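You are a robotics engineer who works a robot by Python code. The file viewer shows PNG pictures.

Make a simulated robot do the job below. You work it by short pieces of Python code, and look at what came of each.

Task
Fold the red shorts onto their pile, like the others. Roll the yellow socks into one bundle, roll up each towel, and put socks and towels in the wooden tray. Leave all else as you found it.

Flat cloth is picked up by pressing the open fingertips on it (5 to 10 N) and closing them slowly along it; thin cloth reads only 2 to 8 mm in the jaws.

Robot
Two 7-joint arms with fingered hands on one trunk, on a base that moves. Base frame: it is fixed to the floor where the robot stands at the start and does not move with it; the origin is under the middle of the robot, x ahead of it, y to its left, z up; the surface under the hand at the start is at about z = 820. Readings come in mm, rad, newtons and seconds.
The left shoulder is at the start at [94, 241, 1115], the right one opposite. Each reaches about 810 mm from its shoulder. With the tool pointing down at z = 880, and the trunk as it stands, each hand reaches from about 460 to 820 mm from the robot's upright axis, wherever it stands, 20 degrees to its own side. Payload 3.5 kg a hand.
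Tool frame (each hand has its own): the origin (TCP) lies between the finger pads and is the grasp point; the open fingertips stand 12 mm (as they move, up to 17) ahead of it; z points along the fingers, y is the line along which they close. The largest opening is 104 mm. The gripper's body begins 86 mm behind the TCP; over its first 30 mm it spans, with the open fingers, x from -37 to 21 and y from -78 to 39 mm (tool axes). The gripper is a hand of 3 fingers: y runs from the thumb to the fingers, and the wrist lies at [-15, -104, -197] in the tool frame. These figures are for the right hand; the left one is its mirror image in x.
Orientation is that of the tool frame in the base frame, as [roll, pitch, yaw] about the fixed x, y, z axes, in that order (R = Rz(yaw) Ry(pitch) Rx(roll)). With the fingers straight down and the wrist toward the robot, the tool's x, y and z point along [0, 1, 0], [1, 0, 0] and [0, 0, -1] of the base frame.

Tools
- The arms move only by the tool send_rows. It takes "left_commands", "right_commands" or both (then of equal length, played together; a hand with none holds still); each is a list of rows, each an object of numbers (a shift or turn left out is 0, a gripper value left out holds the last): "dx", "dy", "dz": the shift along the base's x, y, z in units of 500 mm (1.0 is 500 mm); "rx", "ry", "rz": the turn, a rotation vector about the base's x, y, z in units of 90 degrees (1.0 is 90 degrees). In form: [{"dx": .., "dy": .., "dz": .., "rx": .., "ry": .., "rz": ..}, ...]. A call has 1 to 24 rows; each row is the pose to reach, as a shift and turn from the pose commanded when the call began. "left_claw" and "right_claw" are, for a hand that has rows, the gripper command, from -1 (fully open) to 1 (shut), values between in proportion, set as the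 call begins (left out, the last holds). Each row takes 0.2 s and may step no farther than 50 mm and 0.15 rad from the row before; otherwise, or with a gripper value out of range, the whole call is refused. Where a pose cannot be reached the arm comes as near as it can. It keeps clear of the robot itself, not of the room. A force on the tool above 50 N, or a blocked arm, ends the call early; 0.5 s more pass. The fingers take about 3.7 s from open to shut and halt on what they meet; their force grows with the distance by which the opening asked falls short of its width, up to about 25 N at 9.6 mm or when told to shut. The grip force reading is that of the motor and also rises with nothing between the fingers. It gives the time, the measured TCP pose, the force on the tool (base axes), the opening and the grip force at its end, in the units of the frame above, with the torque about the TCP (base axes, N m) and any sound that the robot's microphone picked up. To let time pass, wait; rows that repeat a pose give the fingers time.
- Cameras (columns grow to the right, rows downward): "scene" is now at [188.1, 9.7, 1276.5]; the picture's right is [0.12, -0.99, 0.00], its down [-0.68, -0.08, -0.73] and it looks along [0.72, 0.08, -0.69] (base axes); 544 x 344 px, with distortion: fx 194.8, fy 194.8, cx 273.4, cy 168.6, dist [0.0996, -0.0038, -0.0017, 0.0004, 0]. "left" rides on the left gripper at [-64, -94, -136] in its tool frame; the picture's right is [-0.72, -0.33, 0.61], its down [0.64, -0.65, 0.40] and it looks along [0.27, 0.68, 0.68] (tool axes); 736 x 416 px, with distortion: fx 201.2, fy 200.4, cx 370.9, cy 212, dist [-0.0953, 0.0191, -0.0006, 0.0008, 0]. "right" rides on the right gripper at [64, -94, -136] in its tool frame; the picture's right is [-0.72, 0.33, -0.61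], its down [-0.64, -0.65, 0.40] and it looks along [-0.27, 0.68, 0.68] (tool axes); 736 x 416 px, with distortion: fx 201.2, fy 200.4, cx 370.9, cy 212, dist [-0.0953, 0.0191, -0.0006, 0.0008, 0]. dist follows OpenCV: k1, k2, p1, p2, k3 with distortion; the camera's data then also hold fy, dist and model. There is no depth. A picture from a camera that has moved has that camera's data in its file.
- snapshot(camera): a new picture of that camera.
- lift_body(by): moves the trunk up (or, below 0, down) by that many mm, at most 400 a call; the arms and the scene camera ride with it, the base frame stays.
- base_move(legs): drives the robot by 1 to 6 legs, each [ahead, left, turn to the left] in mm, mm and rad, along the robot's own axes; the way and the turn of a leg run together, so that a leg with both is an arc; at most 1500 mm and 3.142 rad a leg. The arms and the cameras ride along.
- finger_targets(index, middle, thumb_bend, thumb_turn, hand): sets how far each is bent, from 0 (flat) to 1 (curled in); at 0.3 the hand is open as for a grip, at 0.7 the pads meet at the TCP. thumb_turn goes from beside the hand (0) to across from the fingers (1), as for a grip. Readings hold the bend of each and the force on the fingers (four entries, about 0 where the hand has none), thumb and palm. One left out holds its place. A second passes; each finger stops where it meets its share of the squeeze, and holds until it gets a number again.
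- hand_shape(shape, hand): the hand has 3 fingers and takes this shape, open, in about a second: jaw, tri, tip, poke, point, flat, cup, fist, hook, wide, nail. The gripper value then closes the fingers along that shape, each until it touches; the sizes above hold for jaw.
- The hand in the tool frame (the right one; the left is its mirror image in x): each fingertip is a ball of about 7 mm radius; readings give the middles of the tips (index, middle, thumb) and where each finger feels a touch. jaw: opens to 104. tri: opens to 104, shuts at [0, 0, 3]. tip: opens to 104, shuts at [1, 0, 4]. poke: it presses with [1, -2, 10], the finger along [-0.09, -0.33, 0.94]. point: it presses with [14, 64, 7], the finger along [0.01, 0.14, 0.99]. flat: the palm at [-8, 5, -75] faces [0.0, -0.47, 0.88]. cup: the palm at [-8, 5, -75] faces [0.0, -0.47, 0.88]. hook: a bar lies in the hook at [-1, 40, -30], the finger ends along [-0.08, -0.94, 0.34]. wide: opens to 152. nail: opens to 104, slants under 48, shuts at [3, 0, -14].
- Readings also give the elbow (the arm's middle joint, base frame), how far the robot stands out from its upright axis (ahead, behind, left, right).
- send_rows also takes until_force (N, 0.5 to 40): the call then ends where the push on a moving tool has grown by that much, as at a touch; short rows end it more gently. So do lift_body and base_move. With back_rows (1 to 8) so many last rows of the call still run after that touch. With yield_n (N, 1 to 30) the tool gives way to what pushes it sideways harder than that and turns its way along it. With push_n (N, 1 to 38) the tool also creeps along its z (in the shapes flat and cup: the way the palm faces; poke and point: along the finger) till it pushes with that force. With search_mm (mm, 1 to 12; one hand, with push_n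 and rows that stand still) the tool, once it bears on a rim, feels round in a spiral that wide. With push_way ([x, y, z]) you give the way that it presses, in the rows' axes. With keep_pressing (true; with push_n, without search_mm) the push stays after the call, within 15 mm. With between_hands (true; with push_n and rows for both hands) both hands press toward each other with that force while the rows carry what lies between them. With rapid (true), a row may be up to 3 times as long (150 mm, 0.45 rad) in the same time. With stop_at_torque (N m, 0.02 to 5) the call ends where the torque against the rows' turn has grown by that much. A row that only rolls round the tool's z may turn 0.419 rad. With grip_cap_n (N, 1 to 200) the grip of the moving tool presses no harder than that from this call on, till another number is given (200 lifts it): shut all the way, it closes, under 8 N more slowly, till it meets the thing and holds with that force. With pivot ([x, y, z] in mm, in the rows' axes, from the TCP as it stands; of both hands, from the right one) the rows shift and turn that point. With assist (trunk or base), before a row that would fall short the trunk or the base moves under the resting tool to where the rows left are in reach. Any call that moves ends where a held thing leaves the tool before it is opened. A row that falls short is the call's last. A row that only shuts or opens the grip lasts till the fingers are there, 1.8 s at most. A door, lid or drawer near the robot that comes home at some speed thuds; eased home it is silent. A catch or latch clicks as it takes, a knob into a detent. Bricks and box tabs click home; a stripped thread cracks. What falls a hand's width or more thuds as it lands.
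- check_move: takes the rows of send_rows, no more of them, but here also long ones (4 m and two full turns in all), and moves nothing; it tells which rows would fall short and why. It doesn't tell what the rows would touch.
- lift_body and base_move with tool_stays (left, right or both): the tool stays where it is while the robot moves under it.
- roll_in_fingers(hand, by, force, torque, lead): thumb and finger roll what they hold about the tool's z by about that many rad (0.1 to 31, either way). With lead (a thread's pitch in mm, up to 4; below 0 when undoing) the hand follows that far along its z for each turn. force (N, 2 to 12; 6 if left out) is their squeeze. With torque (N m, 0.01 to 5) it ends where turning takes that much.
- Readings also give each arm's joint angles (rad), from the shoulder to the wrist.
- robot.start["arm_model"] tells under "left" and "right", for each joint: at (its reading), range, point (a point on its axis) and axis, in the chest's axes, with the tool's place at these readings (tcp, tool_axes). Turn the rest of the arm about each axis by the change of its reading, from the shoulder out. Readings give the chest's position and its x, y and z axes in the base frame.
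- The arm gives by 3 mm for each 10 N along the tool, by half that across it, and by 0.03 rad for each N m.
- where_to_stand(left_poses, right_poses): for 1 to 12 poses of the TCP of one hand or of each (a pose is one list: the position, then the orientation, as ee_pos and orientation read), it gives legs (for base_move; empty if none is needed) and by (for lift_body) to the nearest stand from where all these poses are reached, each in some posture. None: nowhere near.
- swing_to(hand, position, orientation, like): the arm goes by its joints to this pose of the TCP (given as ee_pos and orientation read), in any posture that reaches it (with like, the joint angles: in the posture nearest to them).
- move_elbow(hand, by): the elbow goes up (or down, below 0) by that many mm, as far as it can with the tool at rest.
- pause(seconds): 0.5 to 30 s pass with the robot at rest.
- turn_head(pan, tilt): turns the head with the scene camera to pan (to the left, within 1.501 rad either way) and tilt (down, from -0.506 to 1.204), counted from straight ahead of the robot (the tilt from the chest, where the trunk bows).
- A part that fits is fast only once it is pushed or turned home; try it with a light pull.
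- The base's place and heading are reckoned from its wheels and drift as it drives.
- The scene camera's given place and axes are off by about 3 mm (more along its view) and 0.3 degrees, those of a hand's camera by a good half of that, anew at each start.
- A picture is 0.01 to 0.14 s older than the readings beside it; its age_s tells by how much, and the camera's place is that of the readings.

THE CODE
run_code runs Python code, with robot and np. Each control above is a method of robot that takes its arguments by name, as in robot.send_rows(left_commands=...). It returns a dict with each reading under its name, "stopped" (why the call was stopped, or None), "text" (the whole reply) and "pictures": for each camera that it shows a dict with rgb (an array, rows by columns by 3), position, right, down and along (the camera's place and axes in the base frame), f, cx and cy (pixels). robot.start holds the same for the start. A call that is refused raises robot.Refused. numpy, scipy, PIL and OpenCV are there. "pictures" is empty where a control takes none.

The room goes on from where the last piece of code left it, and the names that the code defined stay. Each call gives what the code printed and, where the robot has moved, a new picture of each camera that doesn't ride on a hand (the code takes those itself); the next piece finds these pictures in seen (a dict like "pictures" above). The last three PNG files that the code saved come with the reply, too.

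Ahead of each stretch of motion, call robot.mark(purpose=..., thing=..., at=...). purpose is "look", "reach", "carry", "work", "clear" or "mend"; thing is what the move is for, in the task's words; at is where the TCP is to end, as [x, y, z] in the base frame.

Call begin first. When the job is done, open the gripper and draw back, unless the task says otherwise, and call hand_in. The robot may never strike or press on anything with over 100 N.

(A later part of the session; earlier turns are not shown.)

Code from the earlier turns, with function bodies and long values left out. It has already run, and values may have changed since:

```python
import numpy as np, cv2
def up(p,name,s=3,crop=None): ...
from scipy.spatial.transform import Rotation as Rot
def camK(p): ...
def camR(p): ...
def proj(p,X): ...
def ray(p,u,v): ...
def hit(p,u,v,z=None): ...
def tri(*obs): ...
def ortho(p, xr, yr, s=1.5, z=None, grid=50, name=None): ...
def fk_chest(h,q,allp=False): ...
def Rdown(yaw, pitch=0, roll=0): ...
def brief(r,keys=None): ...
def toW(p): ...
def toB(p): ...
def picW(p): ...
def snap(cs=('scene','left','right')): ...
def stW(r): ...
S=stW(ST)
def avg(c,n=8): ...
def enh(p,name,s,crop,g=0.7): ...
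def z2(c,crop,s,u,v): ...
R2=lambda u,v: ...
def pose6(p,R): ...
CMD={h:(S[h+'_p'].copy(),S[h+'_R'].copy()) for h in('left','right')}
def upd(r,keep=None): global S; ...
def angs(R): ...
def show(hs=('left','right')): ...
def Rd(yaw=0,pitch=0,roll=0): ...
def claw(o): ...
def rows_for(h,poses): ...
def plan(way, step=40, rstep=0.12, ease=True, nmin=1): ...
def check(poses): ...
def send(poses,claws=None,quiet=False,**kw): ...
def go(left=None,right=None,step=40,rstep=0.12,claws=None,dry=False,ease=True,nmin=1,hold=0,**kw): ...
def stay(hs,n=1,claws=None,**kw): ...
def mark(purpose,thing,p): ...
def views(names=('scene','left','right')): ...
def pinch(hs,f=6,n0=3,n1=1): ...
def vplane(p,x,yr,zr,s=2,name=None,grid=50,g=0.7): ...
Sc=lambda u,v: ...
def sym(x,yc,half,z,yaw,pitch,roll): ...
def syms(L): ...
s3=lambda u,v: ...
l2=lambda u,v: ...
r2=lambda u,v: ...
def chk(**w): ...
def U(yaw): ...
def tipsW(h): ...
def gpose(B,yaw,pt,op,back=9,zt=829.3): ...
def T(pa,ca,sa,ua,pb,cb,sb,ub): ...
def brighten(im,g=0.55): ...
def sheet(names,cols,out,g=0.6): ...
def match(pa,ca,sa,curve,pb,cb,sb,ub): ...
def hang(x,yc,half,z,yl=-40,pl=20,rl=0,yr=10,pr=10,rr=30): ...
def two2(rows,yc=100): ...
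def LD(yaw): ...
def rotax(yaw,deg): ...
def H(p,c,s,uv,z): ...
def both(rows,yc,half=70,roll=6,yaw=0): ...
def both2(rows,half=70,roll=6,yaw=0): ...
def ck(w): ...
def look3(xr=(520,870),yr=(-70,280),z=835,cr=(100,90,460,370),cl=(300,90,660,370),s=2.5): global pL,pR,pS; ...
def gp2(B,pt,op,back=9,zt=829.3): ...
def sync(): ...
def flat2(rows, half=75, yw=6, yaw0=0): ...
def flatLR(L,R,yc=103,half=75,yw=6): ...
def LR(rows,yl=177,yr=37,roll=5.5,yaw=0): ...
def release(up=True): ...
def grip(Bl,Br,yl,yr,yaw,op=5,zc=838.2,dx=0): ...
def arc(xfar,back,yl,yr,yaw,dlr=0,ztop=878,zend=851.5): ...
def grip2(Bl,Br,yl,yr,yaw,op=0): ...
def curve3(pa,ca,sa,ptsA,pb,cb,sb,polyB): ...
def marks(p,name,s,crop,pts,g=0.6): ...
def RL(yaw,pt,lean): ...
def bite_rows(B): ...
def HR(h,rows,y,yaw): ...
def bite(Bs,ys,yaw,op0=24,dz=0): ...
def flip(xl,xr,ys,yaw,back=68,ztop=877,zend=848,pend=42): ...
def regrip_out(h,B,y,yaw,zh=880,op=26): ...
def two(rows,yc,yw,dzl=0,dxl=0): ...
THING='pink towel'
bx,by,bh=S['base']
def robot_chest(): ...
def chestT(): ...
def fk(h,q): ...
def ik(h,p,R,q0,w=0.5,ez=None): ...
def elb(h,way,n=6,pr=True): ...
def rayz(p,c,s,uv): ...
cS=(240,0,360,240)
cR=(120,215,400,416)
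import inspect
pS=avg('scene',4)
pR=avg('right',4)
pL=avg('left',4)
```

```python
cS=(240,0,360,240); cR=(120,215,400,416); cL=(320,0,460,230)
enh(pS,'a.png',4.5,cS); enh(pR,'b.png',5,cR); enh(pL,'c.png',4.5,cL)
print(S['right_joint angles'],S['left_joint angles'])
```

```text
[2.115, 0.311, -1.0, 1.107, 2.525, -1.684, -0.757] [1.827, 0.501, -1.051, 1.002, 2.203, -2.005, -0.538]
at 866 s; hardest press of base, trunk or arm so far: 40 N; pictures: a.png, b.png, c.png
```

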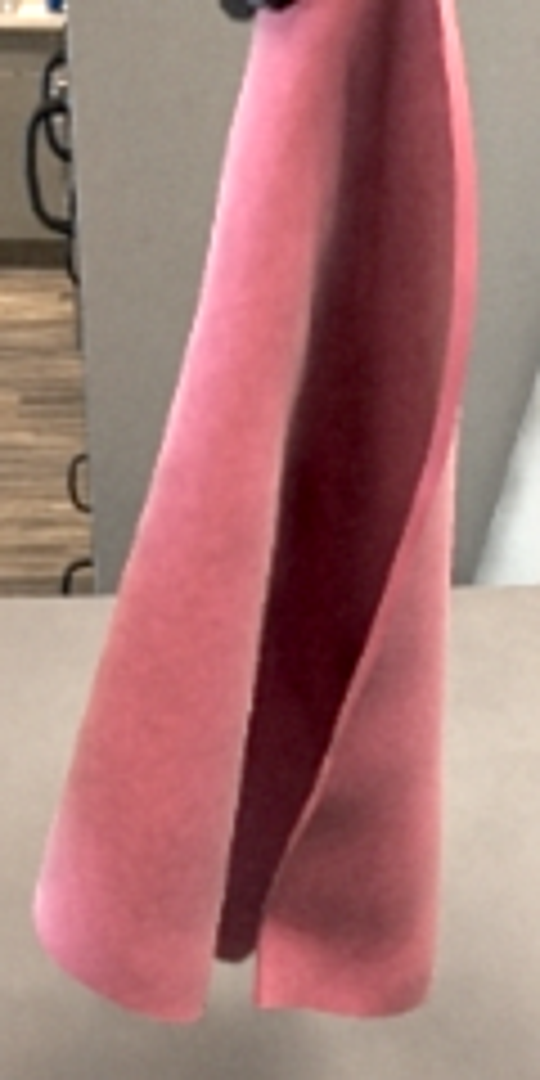

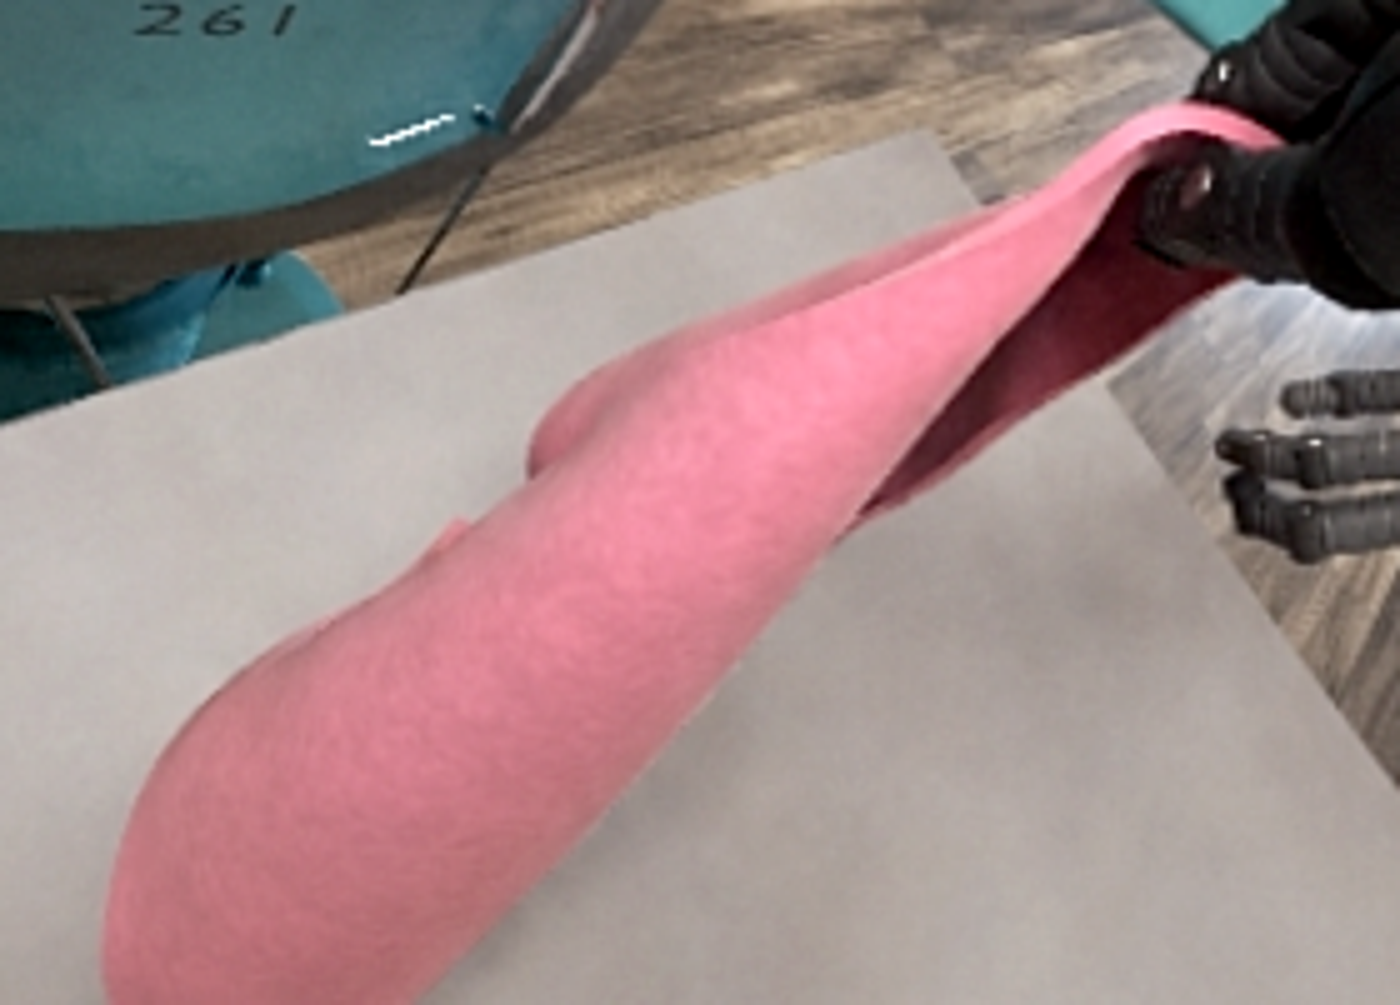

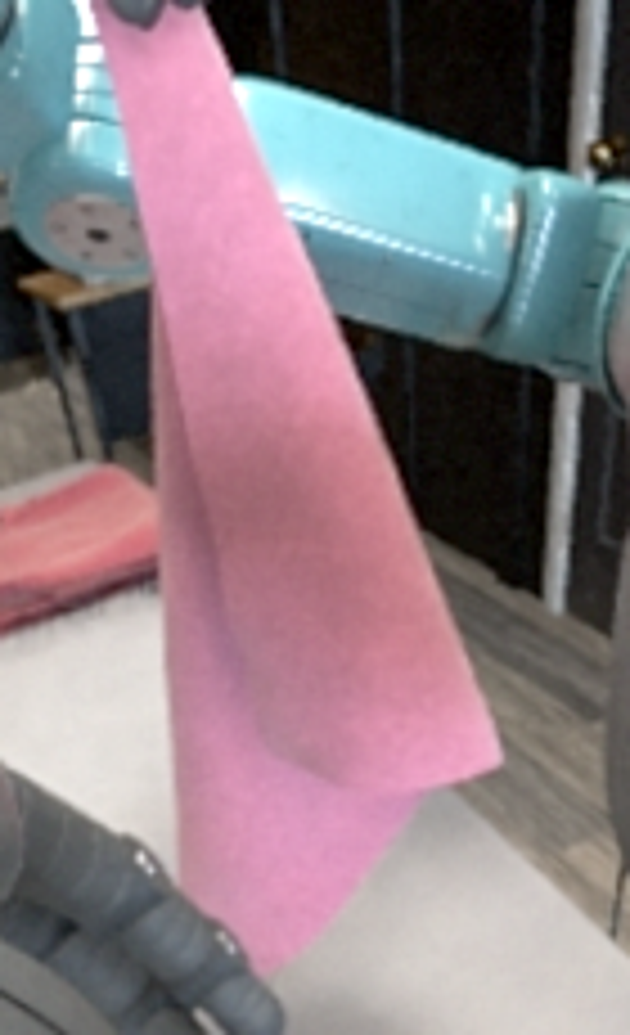

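```python
curve3(pS,cS,4.5,[(441,20),(455,100),(460,200),(458,300),(445,410),(425,485),(395,570),(350,690)],pR,cR,5,[(1270,145),(1180,118),(1100,170),(1000,225),(900,268),(800,308),(720,340),(620,405),(560,460),(470,525)])
print(bx,by)
CH=chestT()
for yw in (100,110,120):
    w=[(np.array([bx+530,by+40,1285.]),Rd(yw,25,0))]
    print(yw,ck(dict(right=w))); elb('right',w)
```

```text
(441, 20) [1032.  207.] (array([ 539.7,  451.7, 1269.8]), [0.1, 0.1])
(455, 100) [966. 240.] (array([ 537.7,  446.7, 1259.2]), [0.1, 0.1])
(460, 200) [888. 273.] (array([ 534.1,  442.6, 1244.6]), [0.0, 0.0])
(458, 300) [812. 303.] (array([ 529.8,  439.8, 1228.4]), [0.1, 0.1])
(445, 410) [738. 333.] (array([ 524.5,  438.6, 1208.2]), [0.1, 0.1])
(425, 485) [697. 355.] (array([ 521.4,  439.8, 1192.3]), [0.0, 0.0])
(395, 570) [661. 378.] (array([ 517.9,  443.3, 1172.1]), [0.0, 0.0])
(350, 690) [616. 409.] (array([ 512.2,  449.9, 1138.8]), [0.0, 0.0])
136.76083617218336 497.93381456724273
100 every row is in reach
   right (0.0, [504.0, 266.0, 1262.0], [713.0, 365.0, 1420.0], [2.19, 0.08, -1.11, 0.58, 2.35, -1.57, -0.85])
110 right hand would fall short: row 3, 4 (row 3: the arm is stretched; short by 6.0 mm and 0.0 rad; the last pose is in reach with the trunk moved by 150.0 mm; with assist the robot looks for a place from which the rows are in reach)
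   right (11.3, [490.0, 316.0, 1275.0], [728.0, 369.0, 1413.0], [2.25, -0.1, -1.04, 0.2, 2.34, -1.8, -1.08])
120 right hand would fall short: row 3, 4 (row 3: joint 6 at its end (1 is at the shoulder); short by 32.0 mm and 0.017 rad; no clear posture reaches the last pose from here; it does with the base 100.0 mm ahead and 0.0 to the left; i
   right (30.4, [493.0, 318.0, 1271.0], [733.0, 372.0, 1404.0], [2.22, -0.11, -0.91, 0.2, 2.26, -1.87, -1.16])
at 866 s; hardest press of base, trunk or arm so far: 40 N; pictures: scene
```

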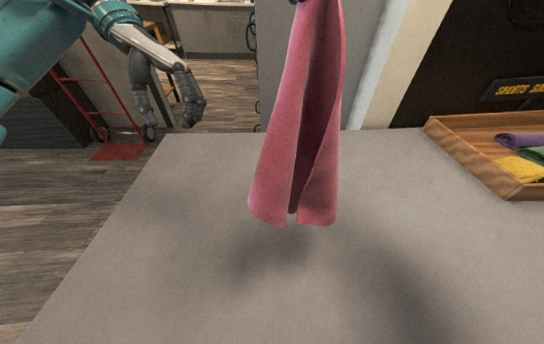

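```python
for dx,dy in ((0,0),(50,20),(100,30),(125,20)):
  for yw,rl in ((-100,50),(-100,35),(-110,60)):
    G=np.array([530+dx,441+dy,1165.]); R=Rd(yw,0,rl); a=R[:,2]
    w=[(G-a*70+[0,20,0],R),(G,R)]
    print(dx,dy,yw,rl,ck(dict(left=w))[:150]); print('    ',elb('left',w,pr=False)[-1])
```

```text
0 0 -100 50 every row is in reach
     (0.0, [504.0, 817.0, 1218.0], [409.0, 568.0, 1303.0], [2.04, 0.33, -1.1, 2.23, 1.24, -1.3, -0.02])
0 0 -100 35 every row is in reach
     (0.0, [505.0, 811.0, 1221.0], [449.0, 561.0, 1335.0], [2.05, 0.3, -1.07, 2.03, 1.52, -1.31, -0.1])
0 0 -110 60 every row is in reach
     (0.0, [509.0, 837.0, 1175.0], [412.0, 595.0, 1277.0], [1.89, 0.39, -1.03, 2.34, 1.12, -1.21, -0.23])
50 20 -100 50 every row is in reach
     (0.0, [505.0, 840.0, 1189.0], [459.0, 588.0, 1303.0], [1.94, 0.4, -1.06, 2.14, 1.26, -1.26, -0.23])
50 20 -100 35 every row is in reach
     (0.0, [507.0, 826.0, 1200.0], [499.0, 581.0, 1335.0], [1.98, 0.36, -1.05, 1.93, 1.53, -1.31, -0.3])
50 20 -110 60 every row is in reach
     (0.0, [504.0, 859.0, 1146.0], [462.0, 615.0, 1277.0], [1.78, 0.47, -0.98, 2.23, 1.19, -1.15, -0.47])
100 30 -100 50 every row is in reach
     (0.0, [506.0, 845.0, 1171.0], [509.0, 598.0, 1303.0], [1.88, 0.42, -1.05, 2.0, 1.28, -1.21, -0.42])
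100 30 -100 35 every row is in reach
     (0.0, [510.0, 826.0, 1188.0], [549.0, 591.0, 1335.0], [1.94, 0.36, -1.05, 1.77, 1.54, -1.3, -0.48])
100 30 -110 60 every row is in reach
     (0.0, [503.0, 863.0, 1130.0], [512.0, 625.0, 1277.0], [1.73, 0.48, -0.97, 2.08, 1.24, -1.09, -0.67])
125 20 -100 50 every row is in reach
     (0.0, [511.0, 833.0, 1170.0], [534.0, 588.0, 1303.0], [1.88, 0.38, -1.07, 1.89, 1.27, -1.18, -0.49])
125 20 -100 35 every row is in reach
     (0.0, [513.0, 812.0, 1189.0], [574.0, 581.0, 1335.0], [1.94, 0.31, -1.07, 1.65, 1.54, -1.28, -0.56])
125 20 -110 60 every row is in reach
     (0.0, [508.0, 852.0, 1130.0], [537.0, 615.0, 1277.0], [1.73, 0.44, -0.99, 1.97, 1.25, -1.06, -0.74])
at 866 s; hardest press of base, trunk or arm so far: 40 N; pictures: scene
```

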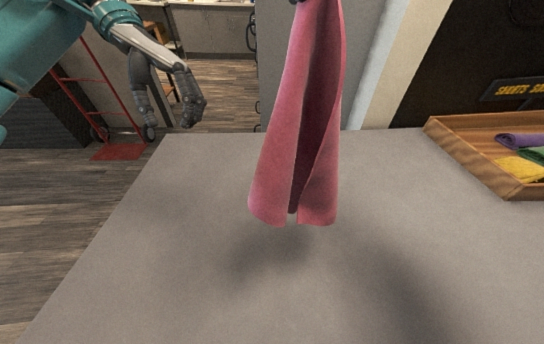

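```python
sync()
pE,RE=CMD['right']
for d,yw in (((60,20,-50),121),((60,10,-50),116),((50,0,-50),118),((60,20,-50),112)):
    w=[(pE+d,Rd(yw,22,0))]
    print(d,yw,ck(dict(right=w))[:200]); elb('right',w)
```

```text
(60, 20, -50) 121 every row is in reach
   right (0.0, [518.0, 232.0, 1224.0], [713.0, 360.0, 1379.0], [2.05, 0.19, -1.06, 0.85, 2.44, -1.75, -0.97])
(60, 10, -50) 116 every row is in reach
   right (0.0, [517.0, 205.0, 1218.0], [701.0, 342.0, 1379.0], [2.04, 0.28, -1.06, 0.99, 2.43, -1.66, -0.89])
(50, 0, -50) 118 every row is in reach
   right (0.0, [516.0, 197.0, 1215.0], [696.0, 335.0, 1379.0], [2.03, 0.3, -1.05, 1.03, 2.45, -1.68, -0.88])
(60, 20, -50) 112 every row is in reach
   right (0.0, [516.0, 199.0, 1217.0], [690.0, 346.0, 1379.0], [2.03, 0.3, -1.07, 1.06, 2.41, -1.58, -0.82])
at 866 s; hardest press of base, trunk or arm so far: 40 N; pictures: scene
```

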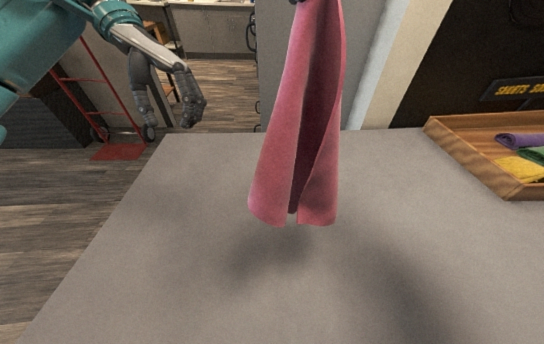

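```python
sync()
pE,RE=CMD['right']
RG=Rd(-100,0,50); G=np.array([592,461,1112.]); a=RG[:,2]
wl=[(np.array([545,600,1160.]),Rd(-96,0,20)),(G-62*a+[0,0,0],RG)]
wr=[(pE+[40,13,-33],RE),(pE+[60,20,-50],RE)]
print(ck(dict(left=wl,right=wr))); elb('left',wl)
mark('reach',THING,wl[-1][0])
go(left=wl,right=wr,step=28,claws={'left':28})
pS=avg('scene',4); pR=avg('right',4); pL=avg('left',4)
enh(pS,'a.png',4,(200,0,400,260)); enh(pR,'b.png',3,(100,150,500,416)); enh(pL,'c.png',3,(250,60,620,380))
```

```text
every row is in reach
   left (0.0, [463.0, 923.0, 1174.0], [503.0, 709.0, 1350.0], [1.89, 0.71, -0.87, 2.02, 1.91, -1.5, -0.34])
   left (0.0, [503.0, 845.0, 1188.0], [424.0, 597.0, 1290.0], [1.94, 0.42, -1.05, 2.28, 1.24, -1.31, -0.11])
t 869.7 stopped None base [1.3676e+02 4.9793e+02 1.0000e-02] chest [ 211.  499. 1127.] {}
  left [ 545.2  468.6 1151.8] ypr [-100.    0.   50.] F [-0.3 -1.6 -2.6] open 28.4 grip 0.1 ff [0.1, 0.1, 0.0, 0.0, 0.0, 0.0]
  right [ 612.4  498.  1235.4] ypr [121.  22.   0.] F [ 0.  -0.6  0. ] open 0.0 grip 24.6 ff [0.0, 0.0, 0.1, 0.0, 0.0, 0.0]
  >> left joints allow a turn about the tool's z of: [3.491, -0.873]
  >> right joints allow a turn about the tool's z of: [3.316, -0.175]
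  >> hardest press of base, trunk or arm so far: 40 N
  >> stops so far: 1
scene noise 2.7878512596899223
right noise 8.071872604863433
left noise 5.358750087095875
at 871 s; hardest press of base, trunk or arm so far: 40 N; pictures: scene, a.png, b.png, c.png
```

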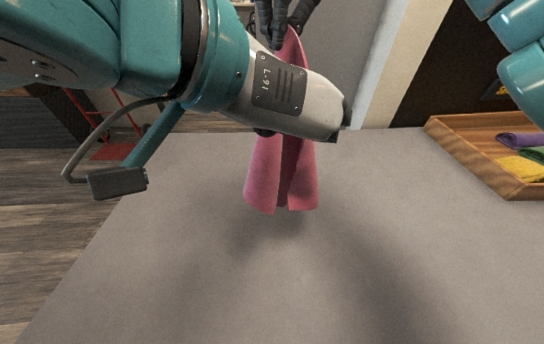

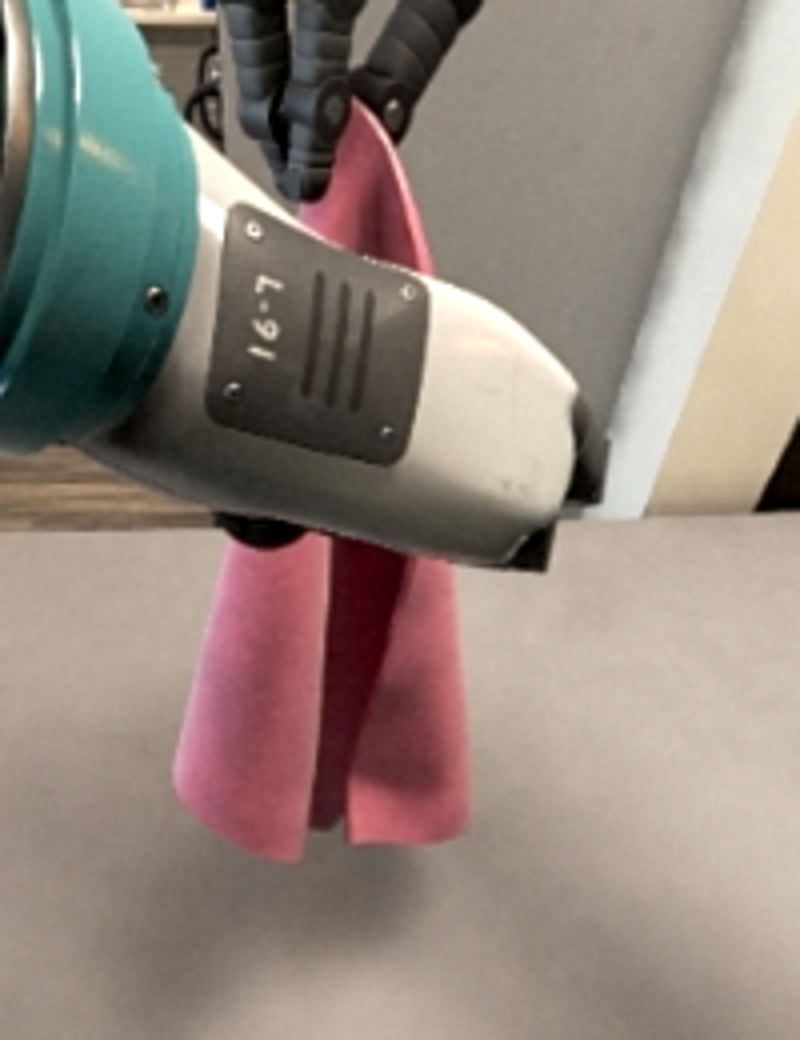

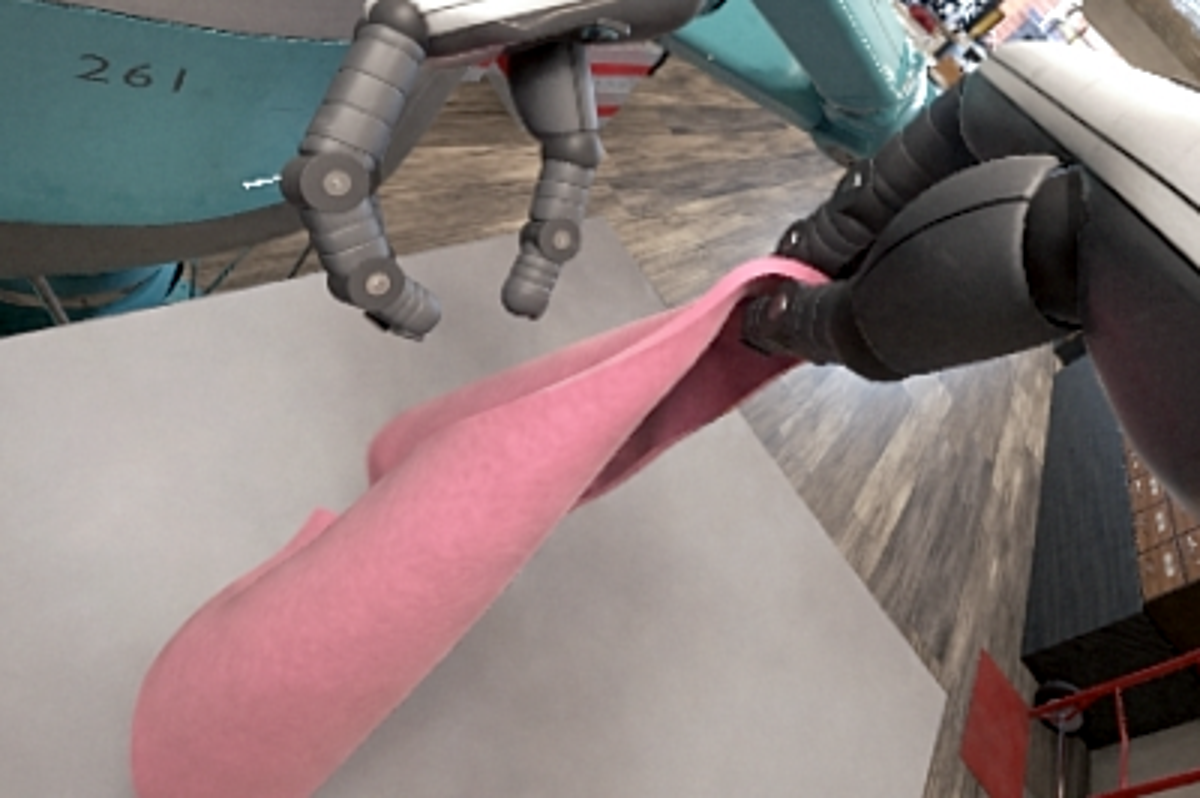

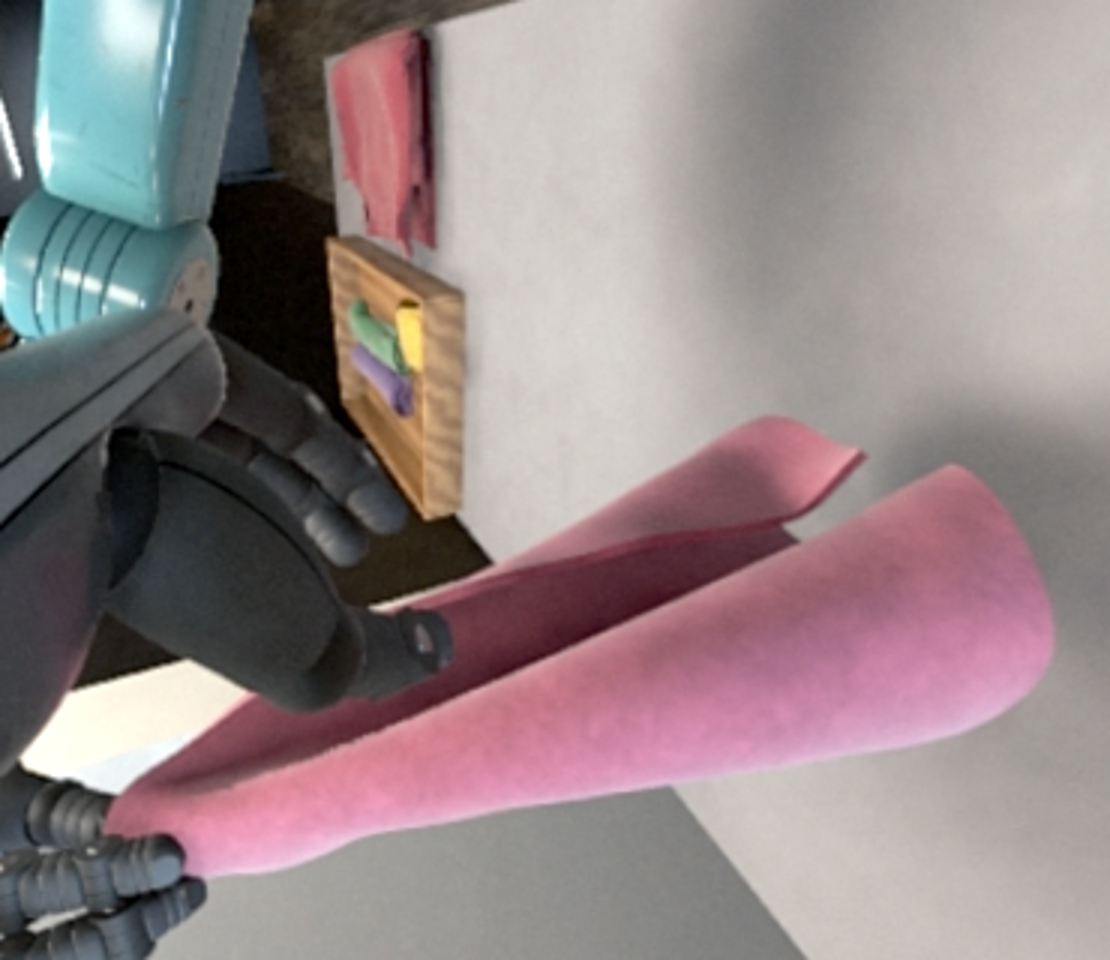

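```python
cS=(200,0,400,260); cR=(100,150,500,416); cL=(250,60,620,380)
polyL=[(250,697),(320,650),(390,612),(450,595),(520,572),(600,550),(700,533),(780,522),(820,497),(865,457)]
print('hem R-L'); curve3(pR,cR,3,[(680,322),(620,355),(560,381),(500,404),(450,424)],pL,cL,3,polyL)
print('hem S-L'); curve3(pS,cS,4,[(408,560),(395,610),(375,680),(352,760),(346,800),(347,842)],pL,cL,3,polyL)
print('ridge S-L'); curve3(pS,cS,4,[(327,550),(325,620),(320,700)],pL,cL,3,[(300,758),(450,700),(600,632),(800,540),(950,465)])
print(tipsW('left').round())
```

```text
hem R-L
(680, 322) [250. 697.] (array([ 593.5,  471. , 1206.5]), [11.9, 11.9])
(620, 355) [250. 697.] (array([ 596.2,  461.5, 1201.2]), [3.7, 3.7])
(560, 381) [277. 679.] (array([ 594.6,  454.9, 1188.9]), [0.0, 0.0])
(500, 404) [336. 641.] (array([ 588.4,  451.7, 1166.1]), [0.0, 0.0])
(450, 424) [411. 606.] (array([ 581.4,  452.2, 1138.3]), [0.0, 0.0])
hem S-L
(408, 560) [480. 585.] (array([ 569.4,  462.2, 1117.1]), [0.1, 0.1])
(395, 610) [542. 566.] (array([ 565.9,  465.4, 1095.9]), [0.1, 0.1])
(375, 680) [639. 543.] (array([ 563.5,  470.8, 1060.9]), [0.1, 0.1])
(352, 760) [771. 523.] (array([ 568.8,  477.4, 1003.8]), [0.1, 0.1])
(346, 800) [822. 496.] (array([560.3, 479.7, 984.3]), [0.1, 0.1])
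(347, 842) [865. 457.] (array([548.6, 478.9, 966.3]), [0.1, 0.1])
ridge S-L
(327, 550) [525. 666.] (array([ 575.5,  492.4, 1117.2]), [0.0, 0.0])
(325, 620) [612. 626.] (array([ 571.4,  492.4, 1086.4]), [0.0, 0.0])
(320, 700) [716. 578.] (array([ 564.6,  493.6, 1047.8]), [0.1, 0.1])
[[ 541.  447. 1145.]
 [ 551.  447. 1158.]
 [ 551.  490. 1150.]]
at 871 s; hardest press of base, trunk or arm so far: 40 N; pictures: none, as the robot has not moved
```

```python
sync()
G=np.array([586,459,1108.])
mark('reach',THING,G)
go(left=[(G-30*RG[:,2]+[0,1,0],RG),(G,RG)],step=14,quiet=True)
pR=avg('right',2); pL=avg('left',2)
enh(pR,'b.png',3,(100,150,500,416)); enh(pL,'c.png',3,(250,60,620,380))
stay(['left'],2,claws={'left':0})
print(S['left_fingertips'])
pL2=avg('left',2); enh(pL2,'a.png',3,(250,60,620,380))
```

```text
right noise 9.38217887750836
left noise 2.652230525362319
t 876.4 stopped None base [1.3676e+02 4.9793e+02 1.0000e-02] chest [ 211.  499. 1127.] {}
  left [ 585.7  459.6 1108. ] ypr [-100.   -0.   50.] F [-0.7 -1.2 -2.5] open 0.0 grip 25.4 ff [0.0, 0.1, 0.0, 0.1, 0.0, 0.1]
  >> left joints allow a turn about the tool's z of: [3.491, -2.094]
  >> hardest press of base, trunk or arm so far: 40 N
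  >> stops so far: 1
[[-7.1, 1.6, 4.8], [12.2, 1.5, 4.5], [-0.3, -9.4, 4.0]]
left noise 5.570765398550725
at 877 s; hardest press of base, trunk or arm so far: 40 N; pictures: scene, b.png, c.png, a.png
```

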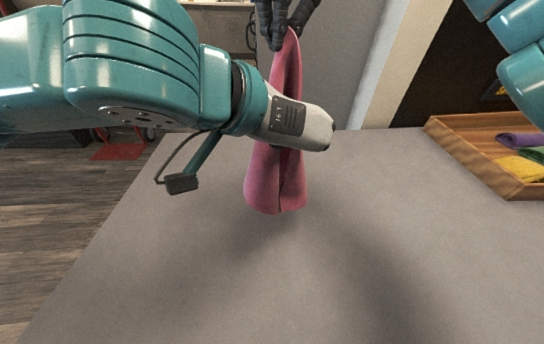

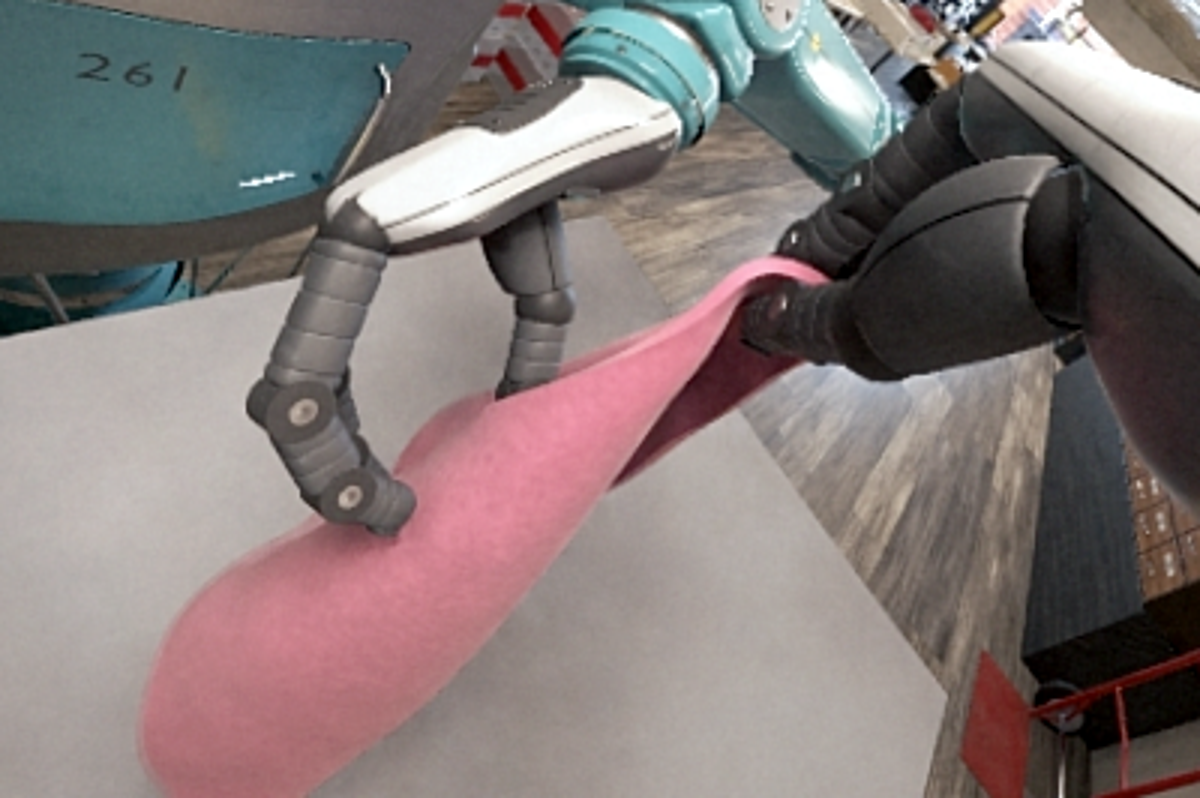

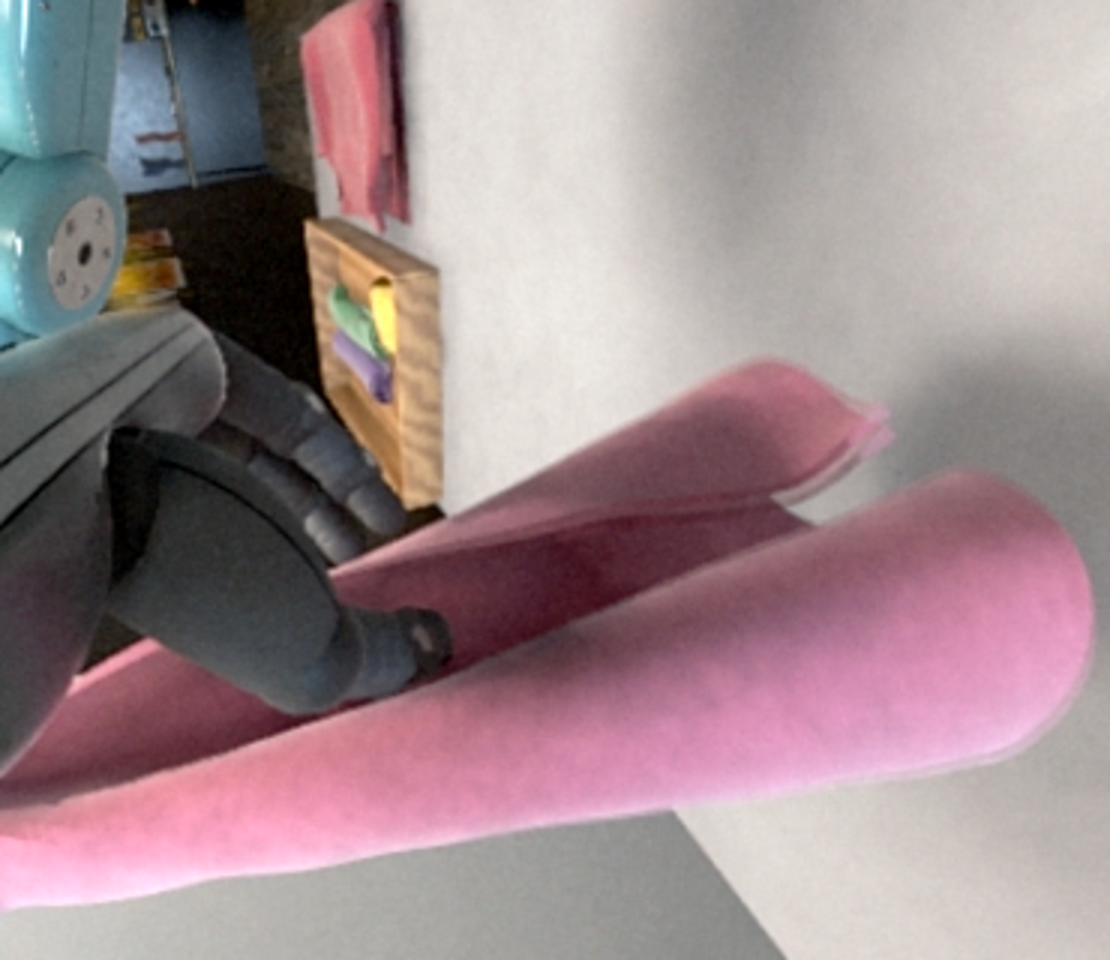

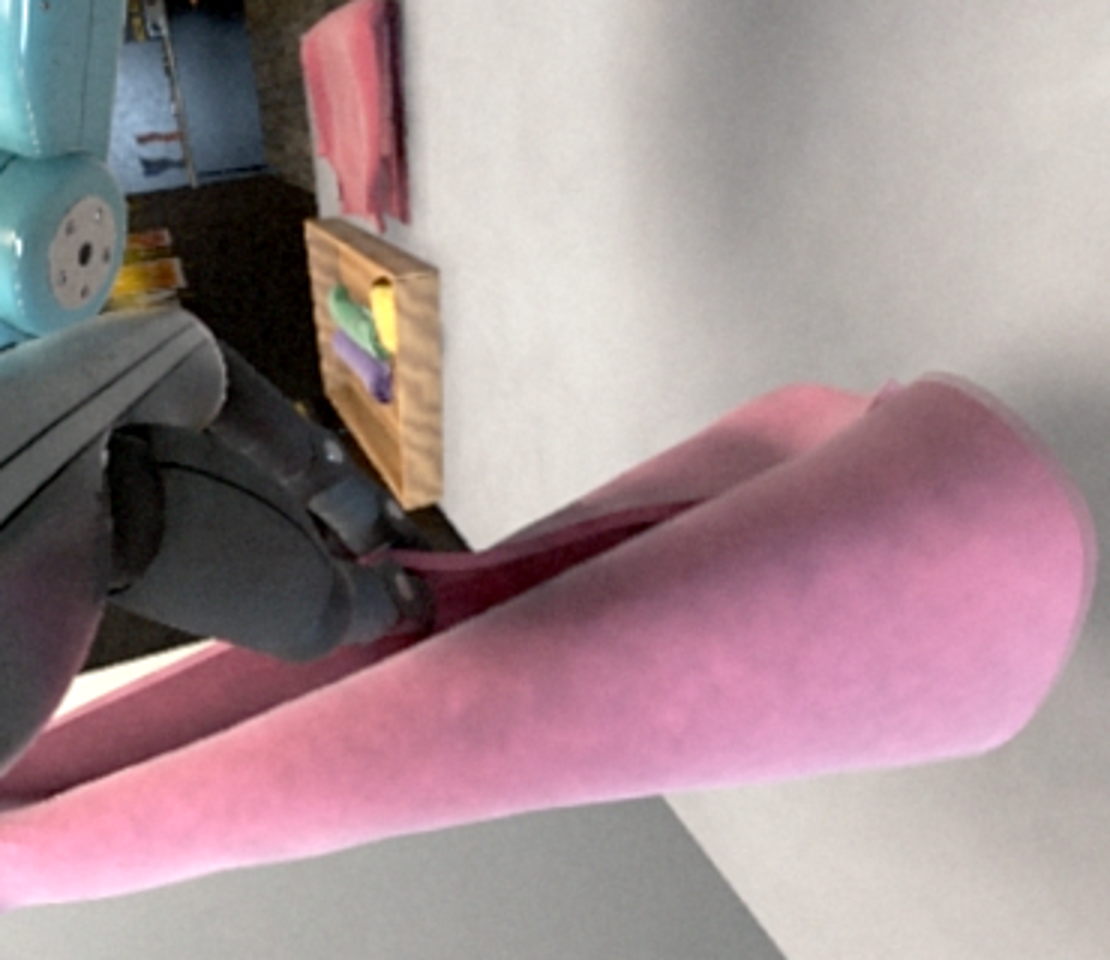

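```python
sync()
pE,RE=CMD['right']; pG,_=CMD['left']
E1=np.array([690,540,1160.]); 
v0=pG-pE; v1=np.array([-133,-4,14.])
def slerpv(v0,v1,s):
    ax=np.cross(v0,v1); ang=np.arctan2(np.linalg.norm(ax),v0@v1)
    v=Rot.from_rotvec(ax/np.linalg.norm(ax)*ang*s).apply(v0)
    return v/np.linalg.norm(v)*(np.linalg.norm(v0)*(1-s)+np.linalg.norm(v1)*s)
wl=[];wr=[]
for s in (0.25,0.5,0.75,1):
    e=pE+(E1-pE)*[s,s,s*s]
    wr.append((e,Rd(121-21*s,22-4*s,0))); wl.append((e+slerpv(v0,v1,s),Rd(-100+8*s,0,50-72*s)))
t=ck(dict(left=wl,right=wr)); print(t); elb('left',wl); elb('right',wr)
if 'short' not in t:
    mark('work',THING,wl[-1][0])
    go(left=wl,right=wr,step=20,rstep=0.11)
    pS=avg('scene',4); pR=avg('right',3); pL=avg('left',3)
    enh(pS,'a.png',3.5,(150,0,450,300)); enh(pR,'b.png',2,(0,0,736,416)); enh(pL,'c.png',2,(0,0,736,416))
```

```text
every row is in reach
   left (0.0, [503.0, 846.0, 1188.0], [483.0, 589.0, 1297.0], [1.95, 0.43, -1.12, 2.08, 1.5, -1.26, -0.17])
   left (0.0, [503.0, 840.0, 1196.0], [522.0, 598.0, 1336.0], [1.97, 0.4, -1.06, 1.88, 1.81, -1.39, -0.18])
   left (0.0, [506.0, 833.0, 1196.0], [578.0, 614.0, 1356.0], [1.96, 0.38, -1.03, 1.64, 2.05, -1.54, -0.18])
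   left (0.0, [511.0, 820.0, 1190.0], [649.0, 637.0, 1351.0], [1.94, 0.33, -1.03, 1.34, 2.22, -1.71, -0.19])
   right (0.0, [518.0, 238.0, 1227.0], [718.0, 364.0, 1377.0], [2.07, 0.17, -1.09, 0.8, 2.4, -1.7, -0.96])
   right (0.0, [519.0, 241.0, 1223.0], [723.0, 369.0, 1366.0], [2.06, 0.16, -1.12, 0.8, 2.35, -1.63, -0.94])
   right (0.0, [522.0, 240.0, 1213.0], [728.0, 376.0, 1345.0], [2.03, 0.17, -1.16, 0.83, 2.3, -1.53, -0.92])
   right (0.0, [526.0, 236.0, 1198.0], [733.0, 385.0, 1315.0], [1.98, 0.18, -1.2, 0.88, 2.25, -1.42, -0.88])
t 881.2 stopped None base [1.3676e+02 4.9793e+02 1.0000e-02] chest [ 211.  499. 1127.] {}
  left [ 557.4  536.2 1173.9] ypr [-92.  -0. -22.] F [-0.   0.1  0.6] open 0.0 grip 25.0 ff [0.0, 0.1, 0.0, 0.0, 0.0, 0.0]
  right [ 689.2  539.3 1160.4] ypr [100.  18.   0.] F [ 0.1 -0.9  0.5] open 0.0 grip 24.9 ff [0.0, 0.0, 0.1, 0.1, 0.0, 0.0]
  >> left joints allow a turn about the tool's z of: [0.698, -2.793]
  >> right joints allow a turn about the tool's z of: [1.92, -0.175]
  >> hardest press of base, trunk or arm so far: 40 N
  >> stops so far: 1
scene noise 3.125546839375285
right noise 4.114353617962653
left noise 12.092115863642698
at 882 s; hardest press of base, trunk or arm so far: 40 N; pictures: scene, a.png, b.png, c.png
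```

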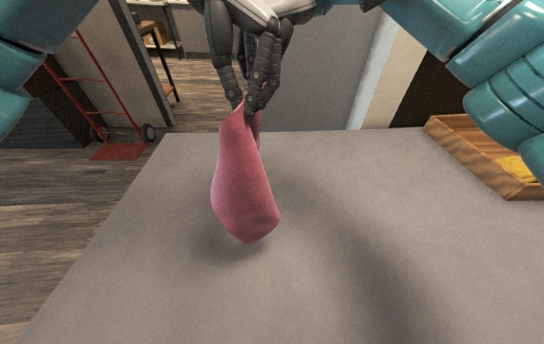

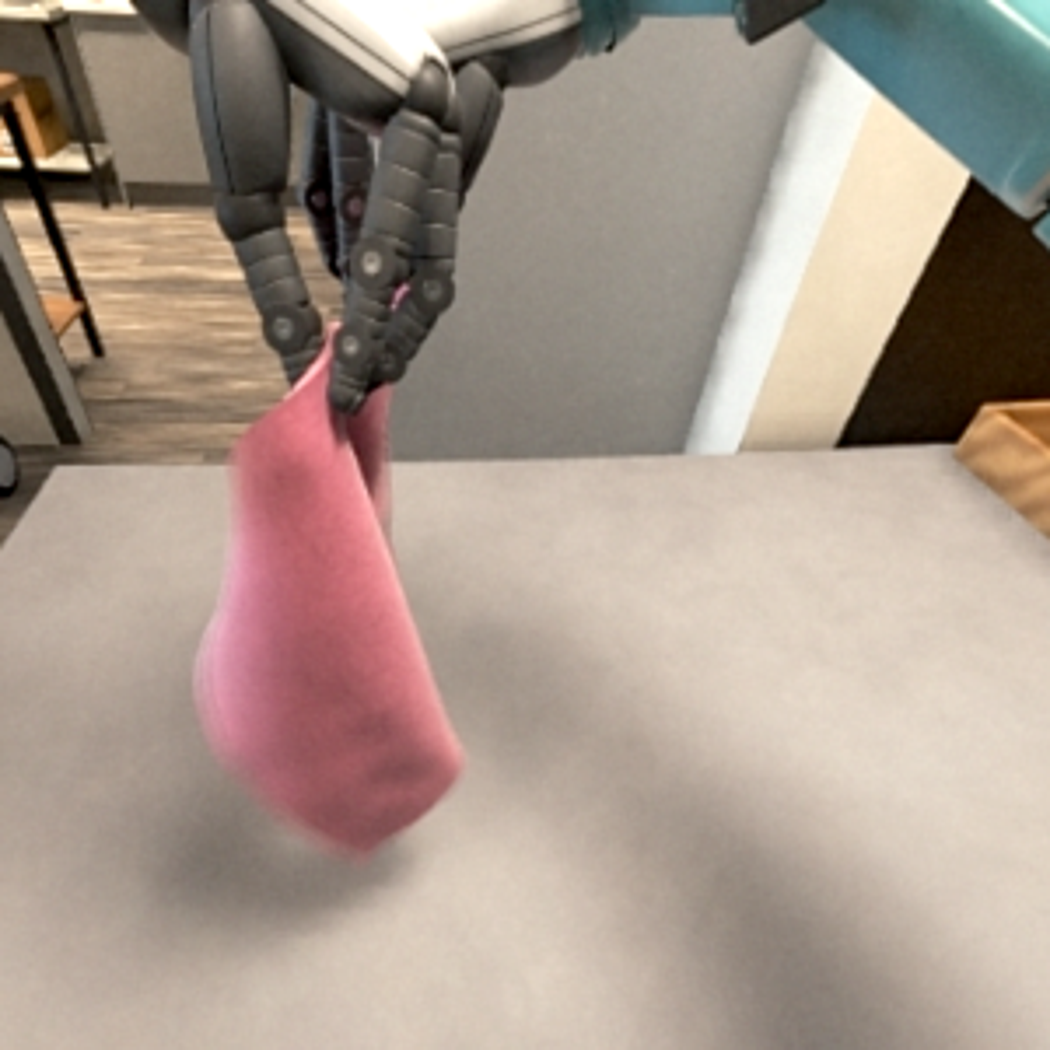

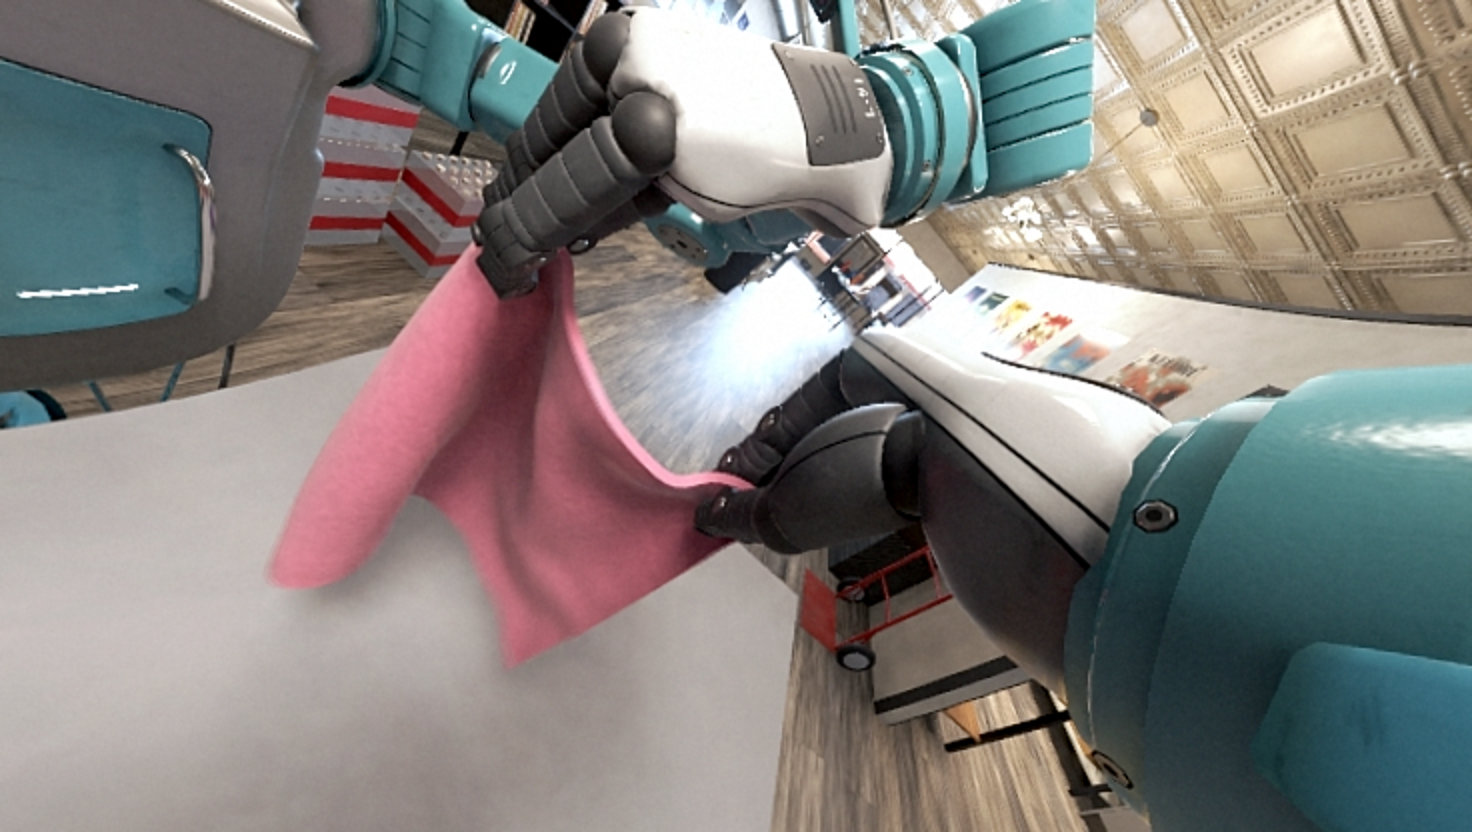

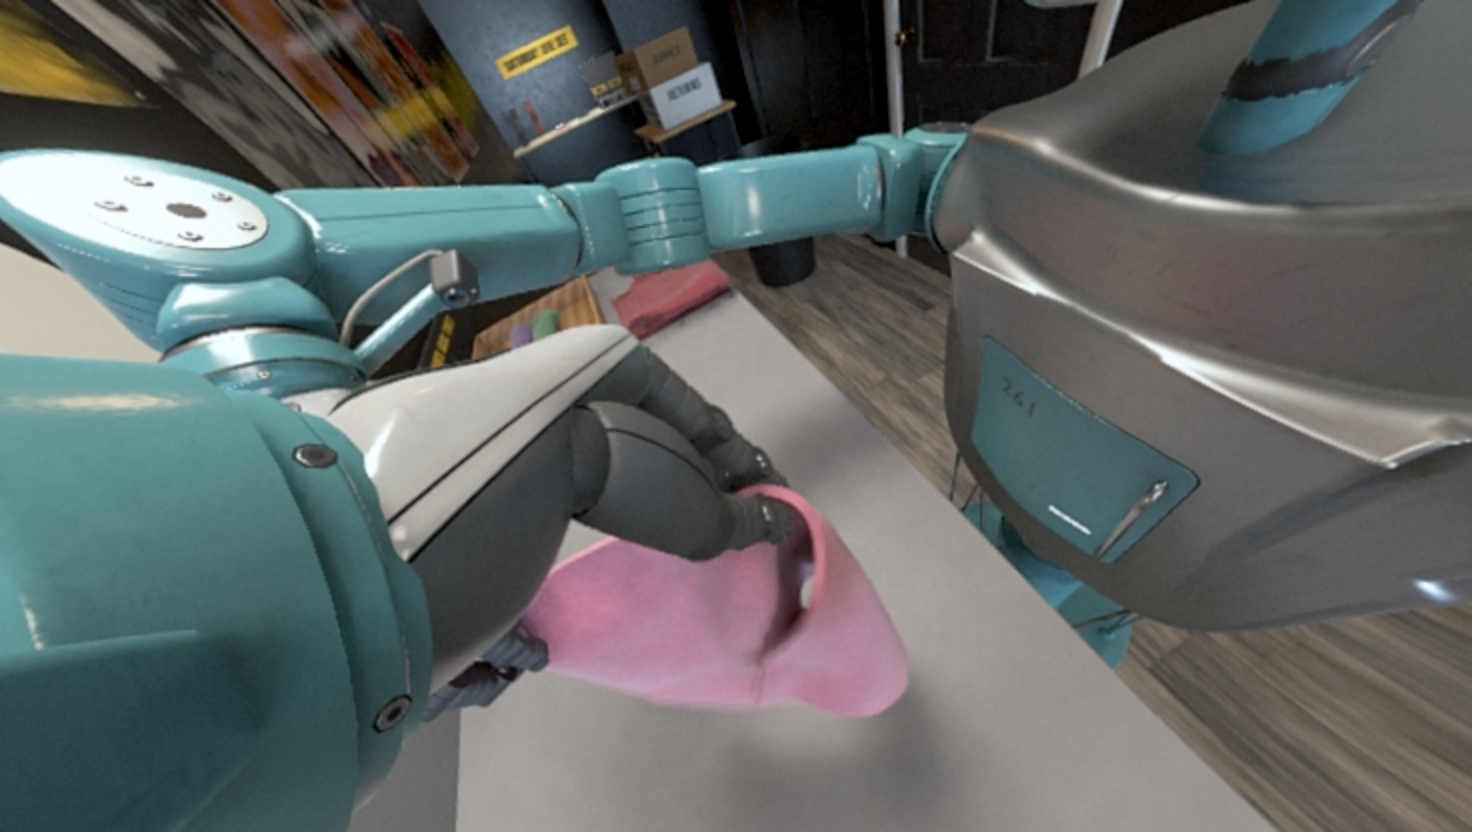

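```python
pS=avg('scene',4); pR=avg('right',3); pL=avg('left',3)
cS=(190,80,310,260); cR=(120,100,400,360); cL=(230,220,480,380)
enh(pS,'a.png',5,cS); enh(pR,'b.png',4,cR); enh(pL,'c.png',5,cL)
```

```text
scene noise 2.520199213406293
right noise 7.053151346502229
left noise 4.040034707706243
at 886 s; hardest press of base, trunk or arm so far: 40 N; pictures: a.png, b.png, c.png
```

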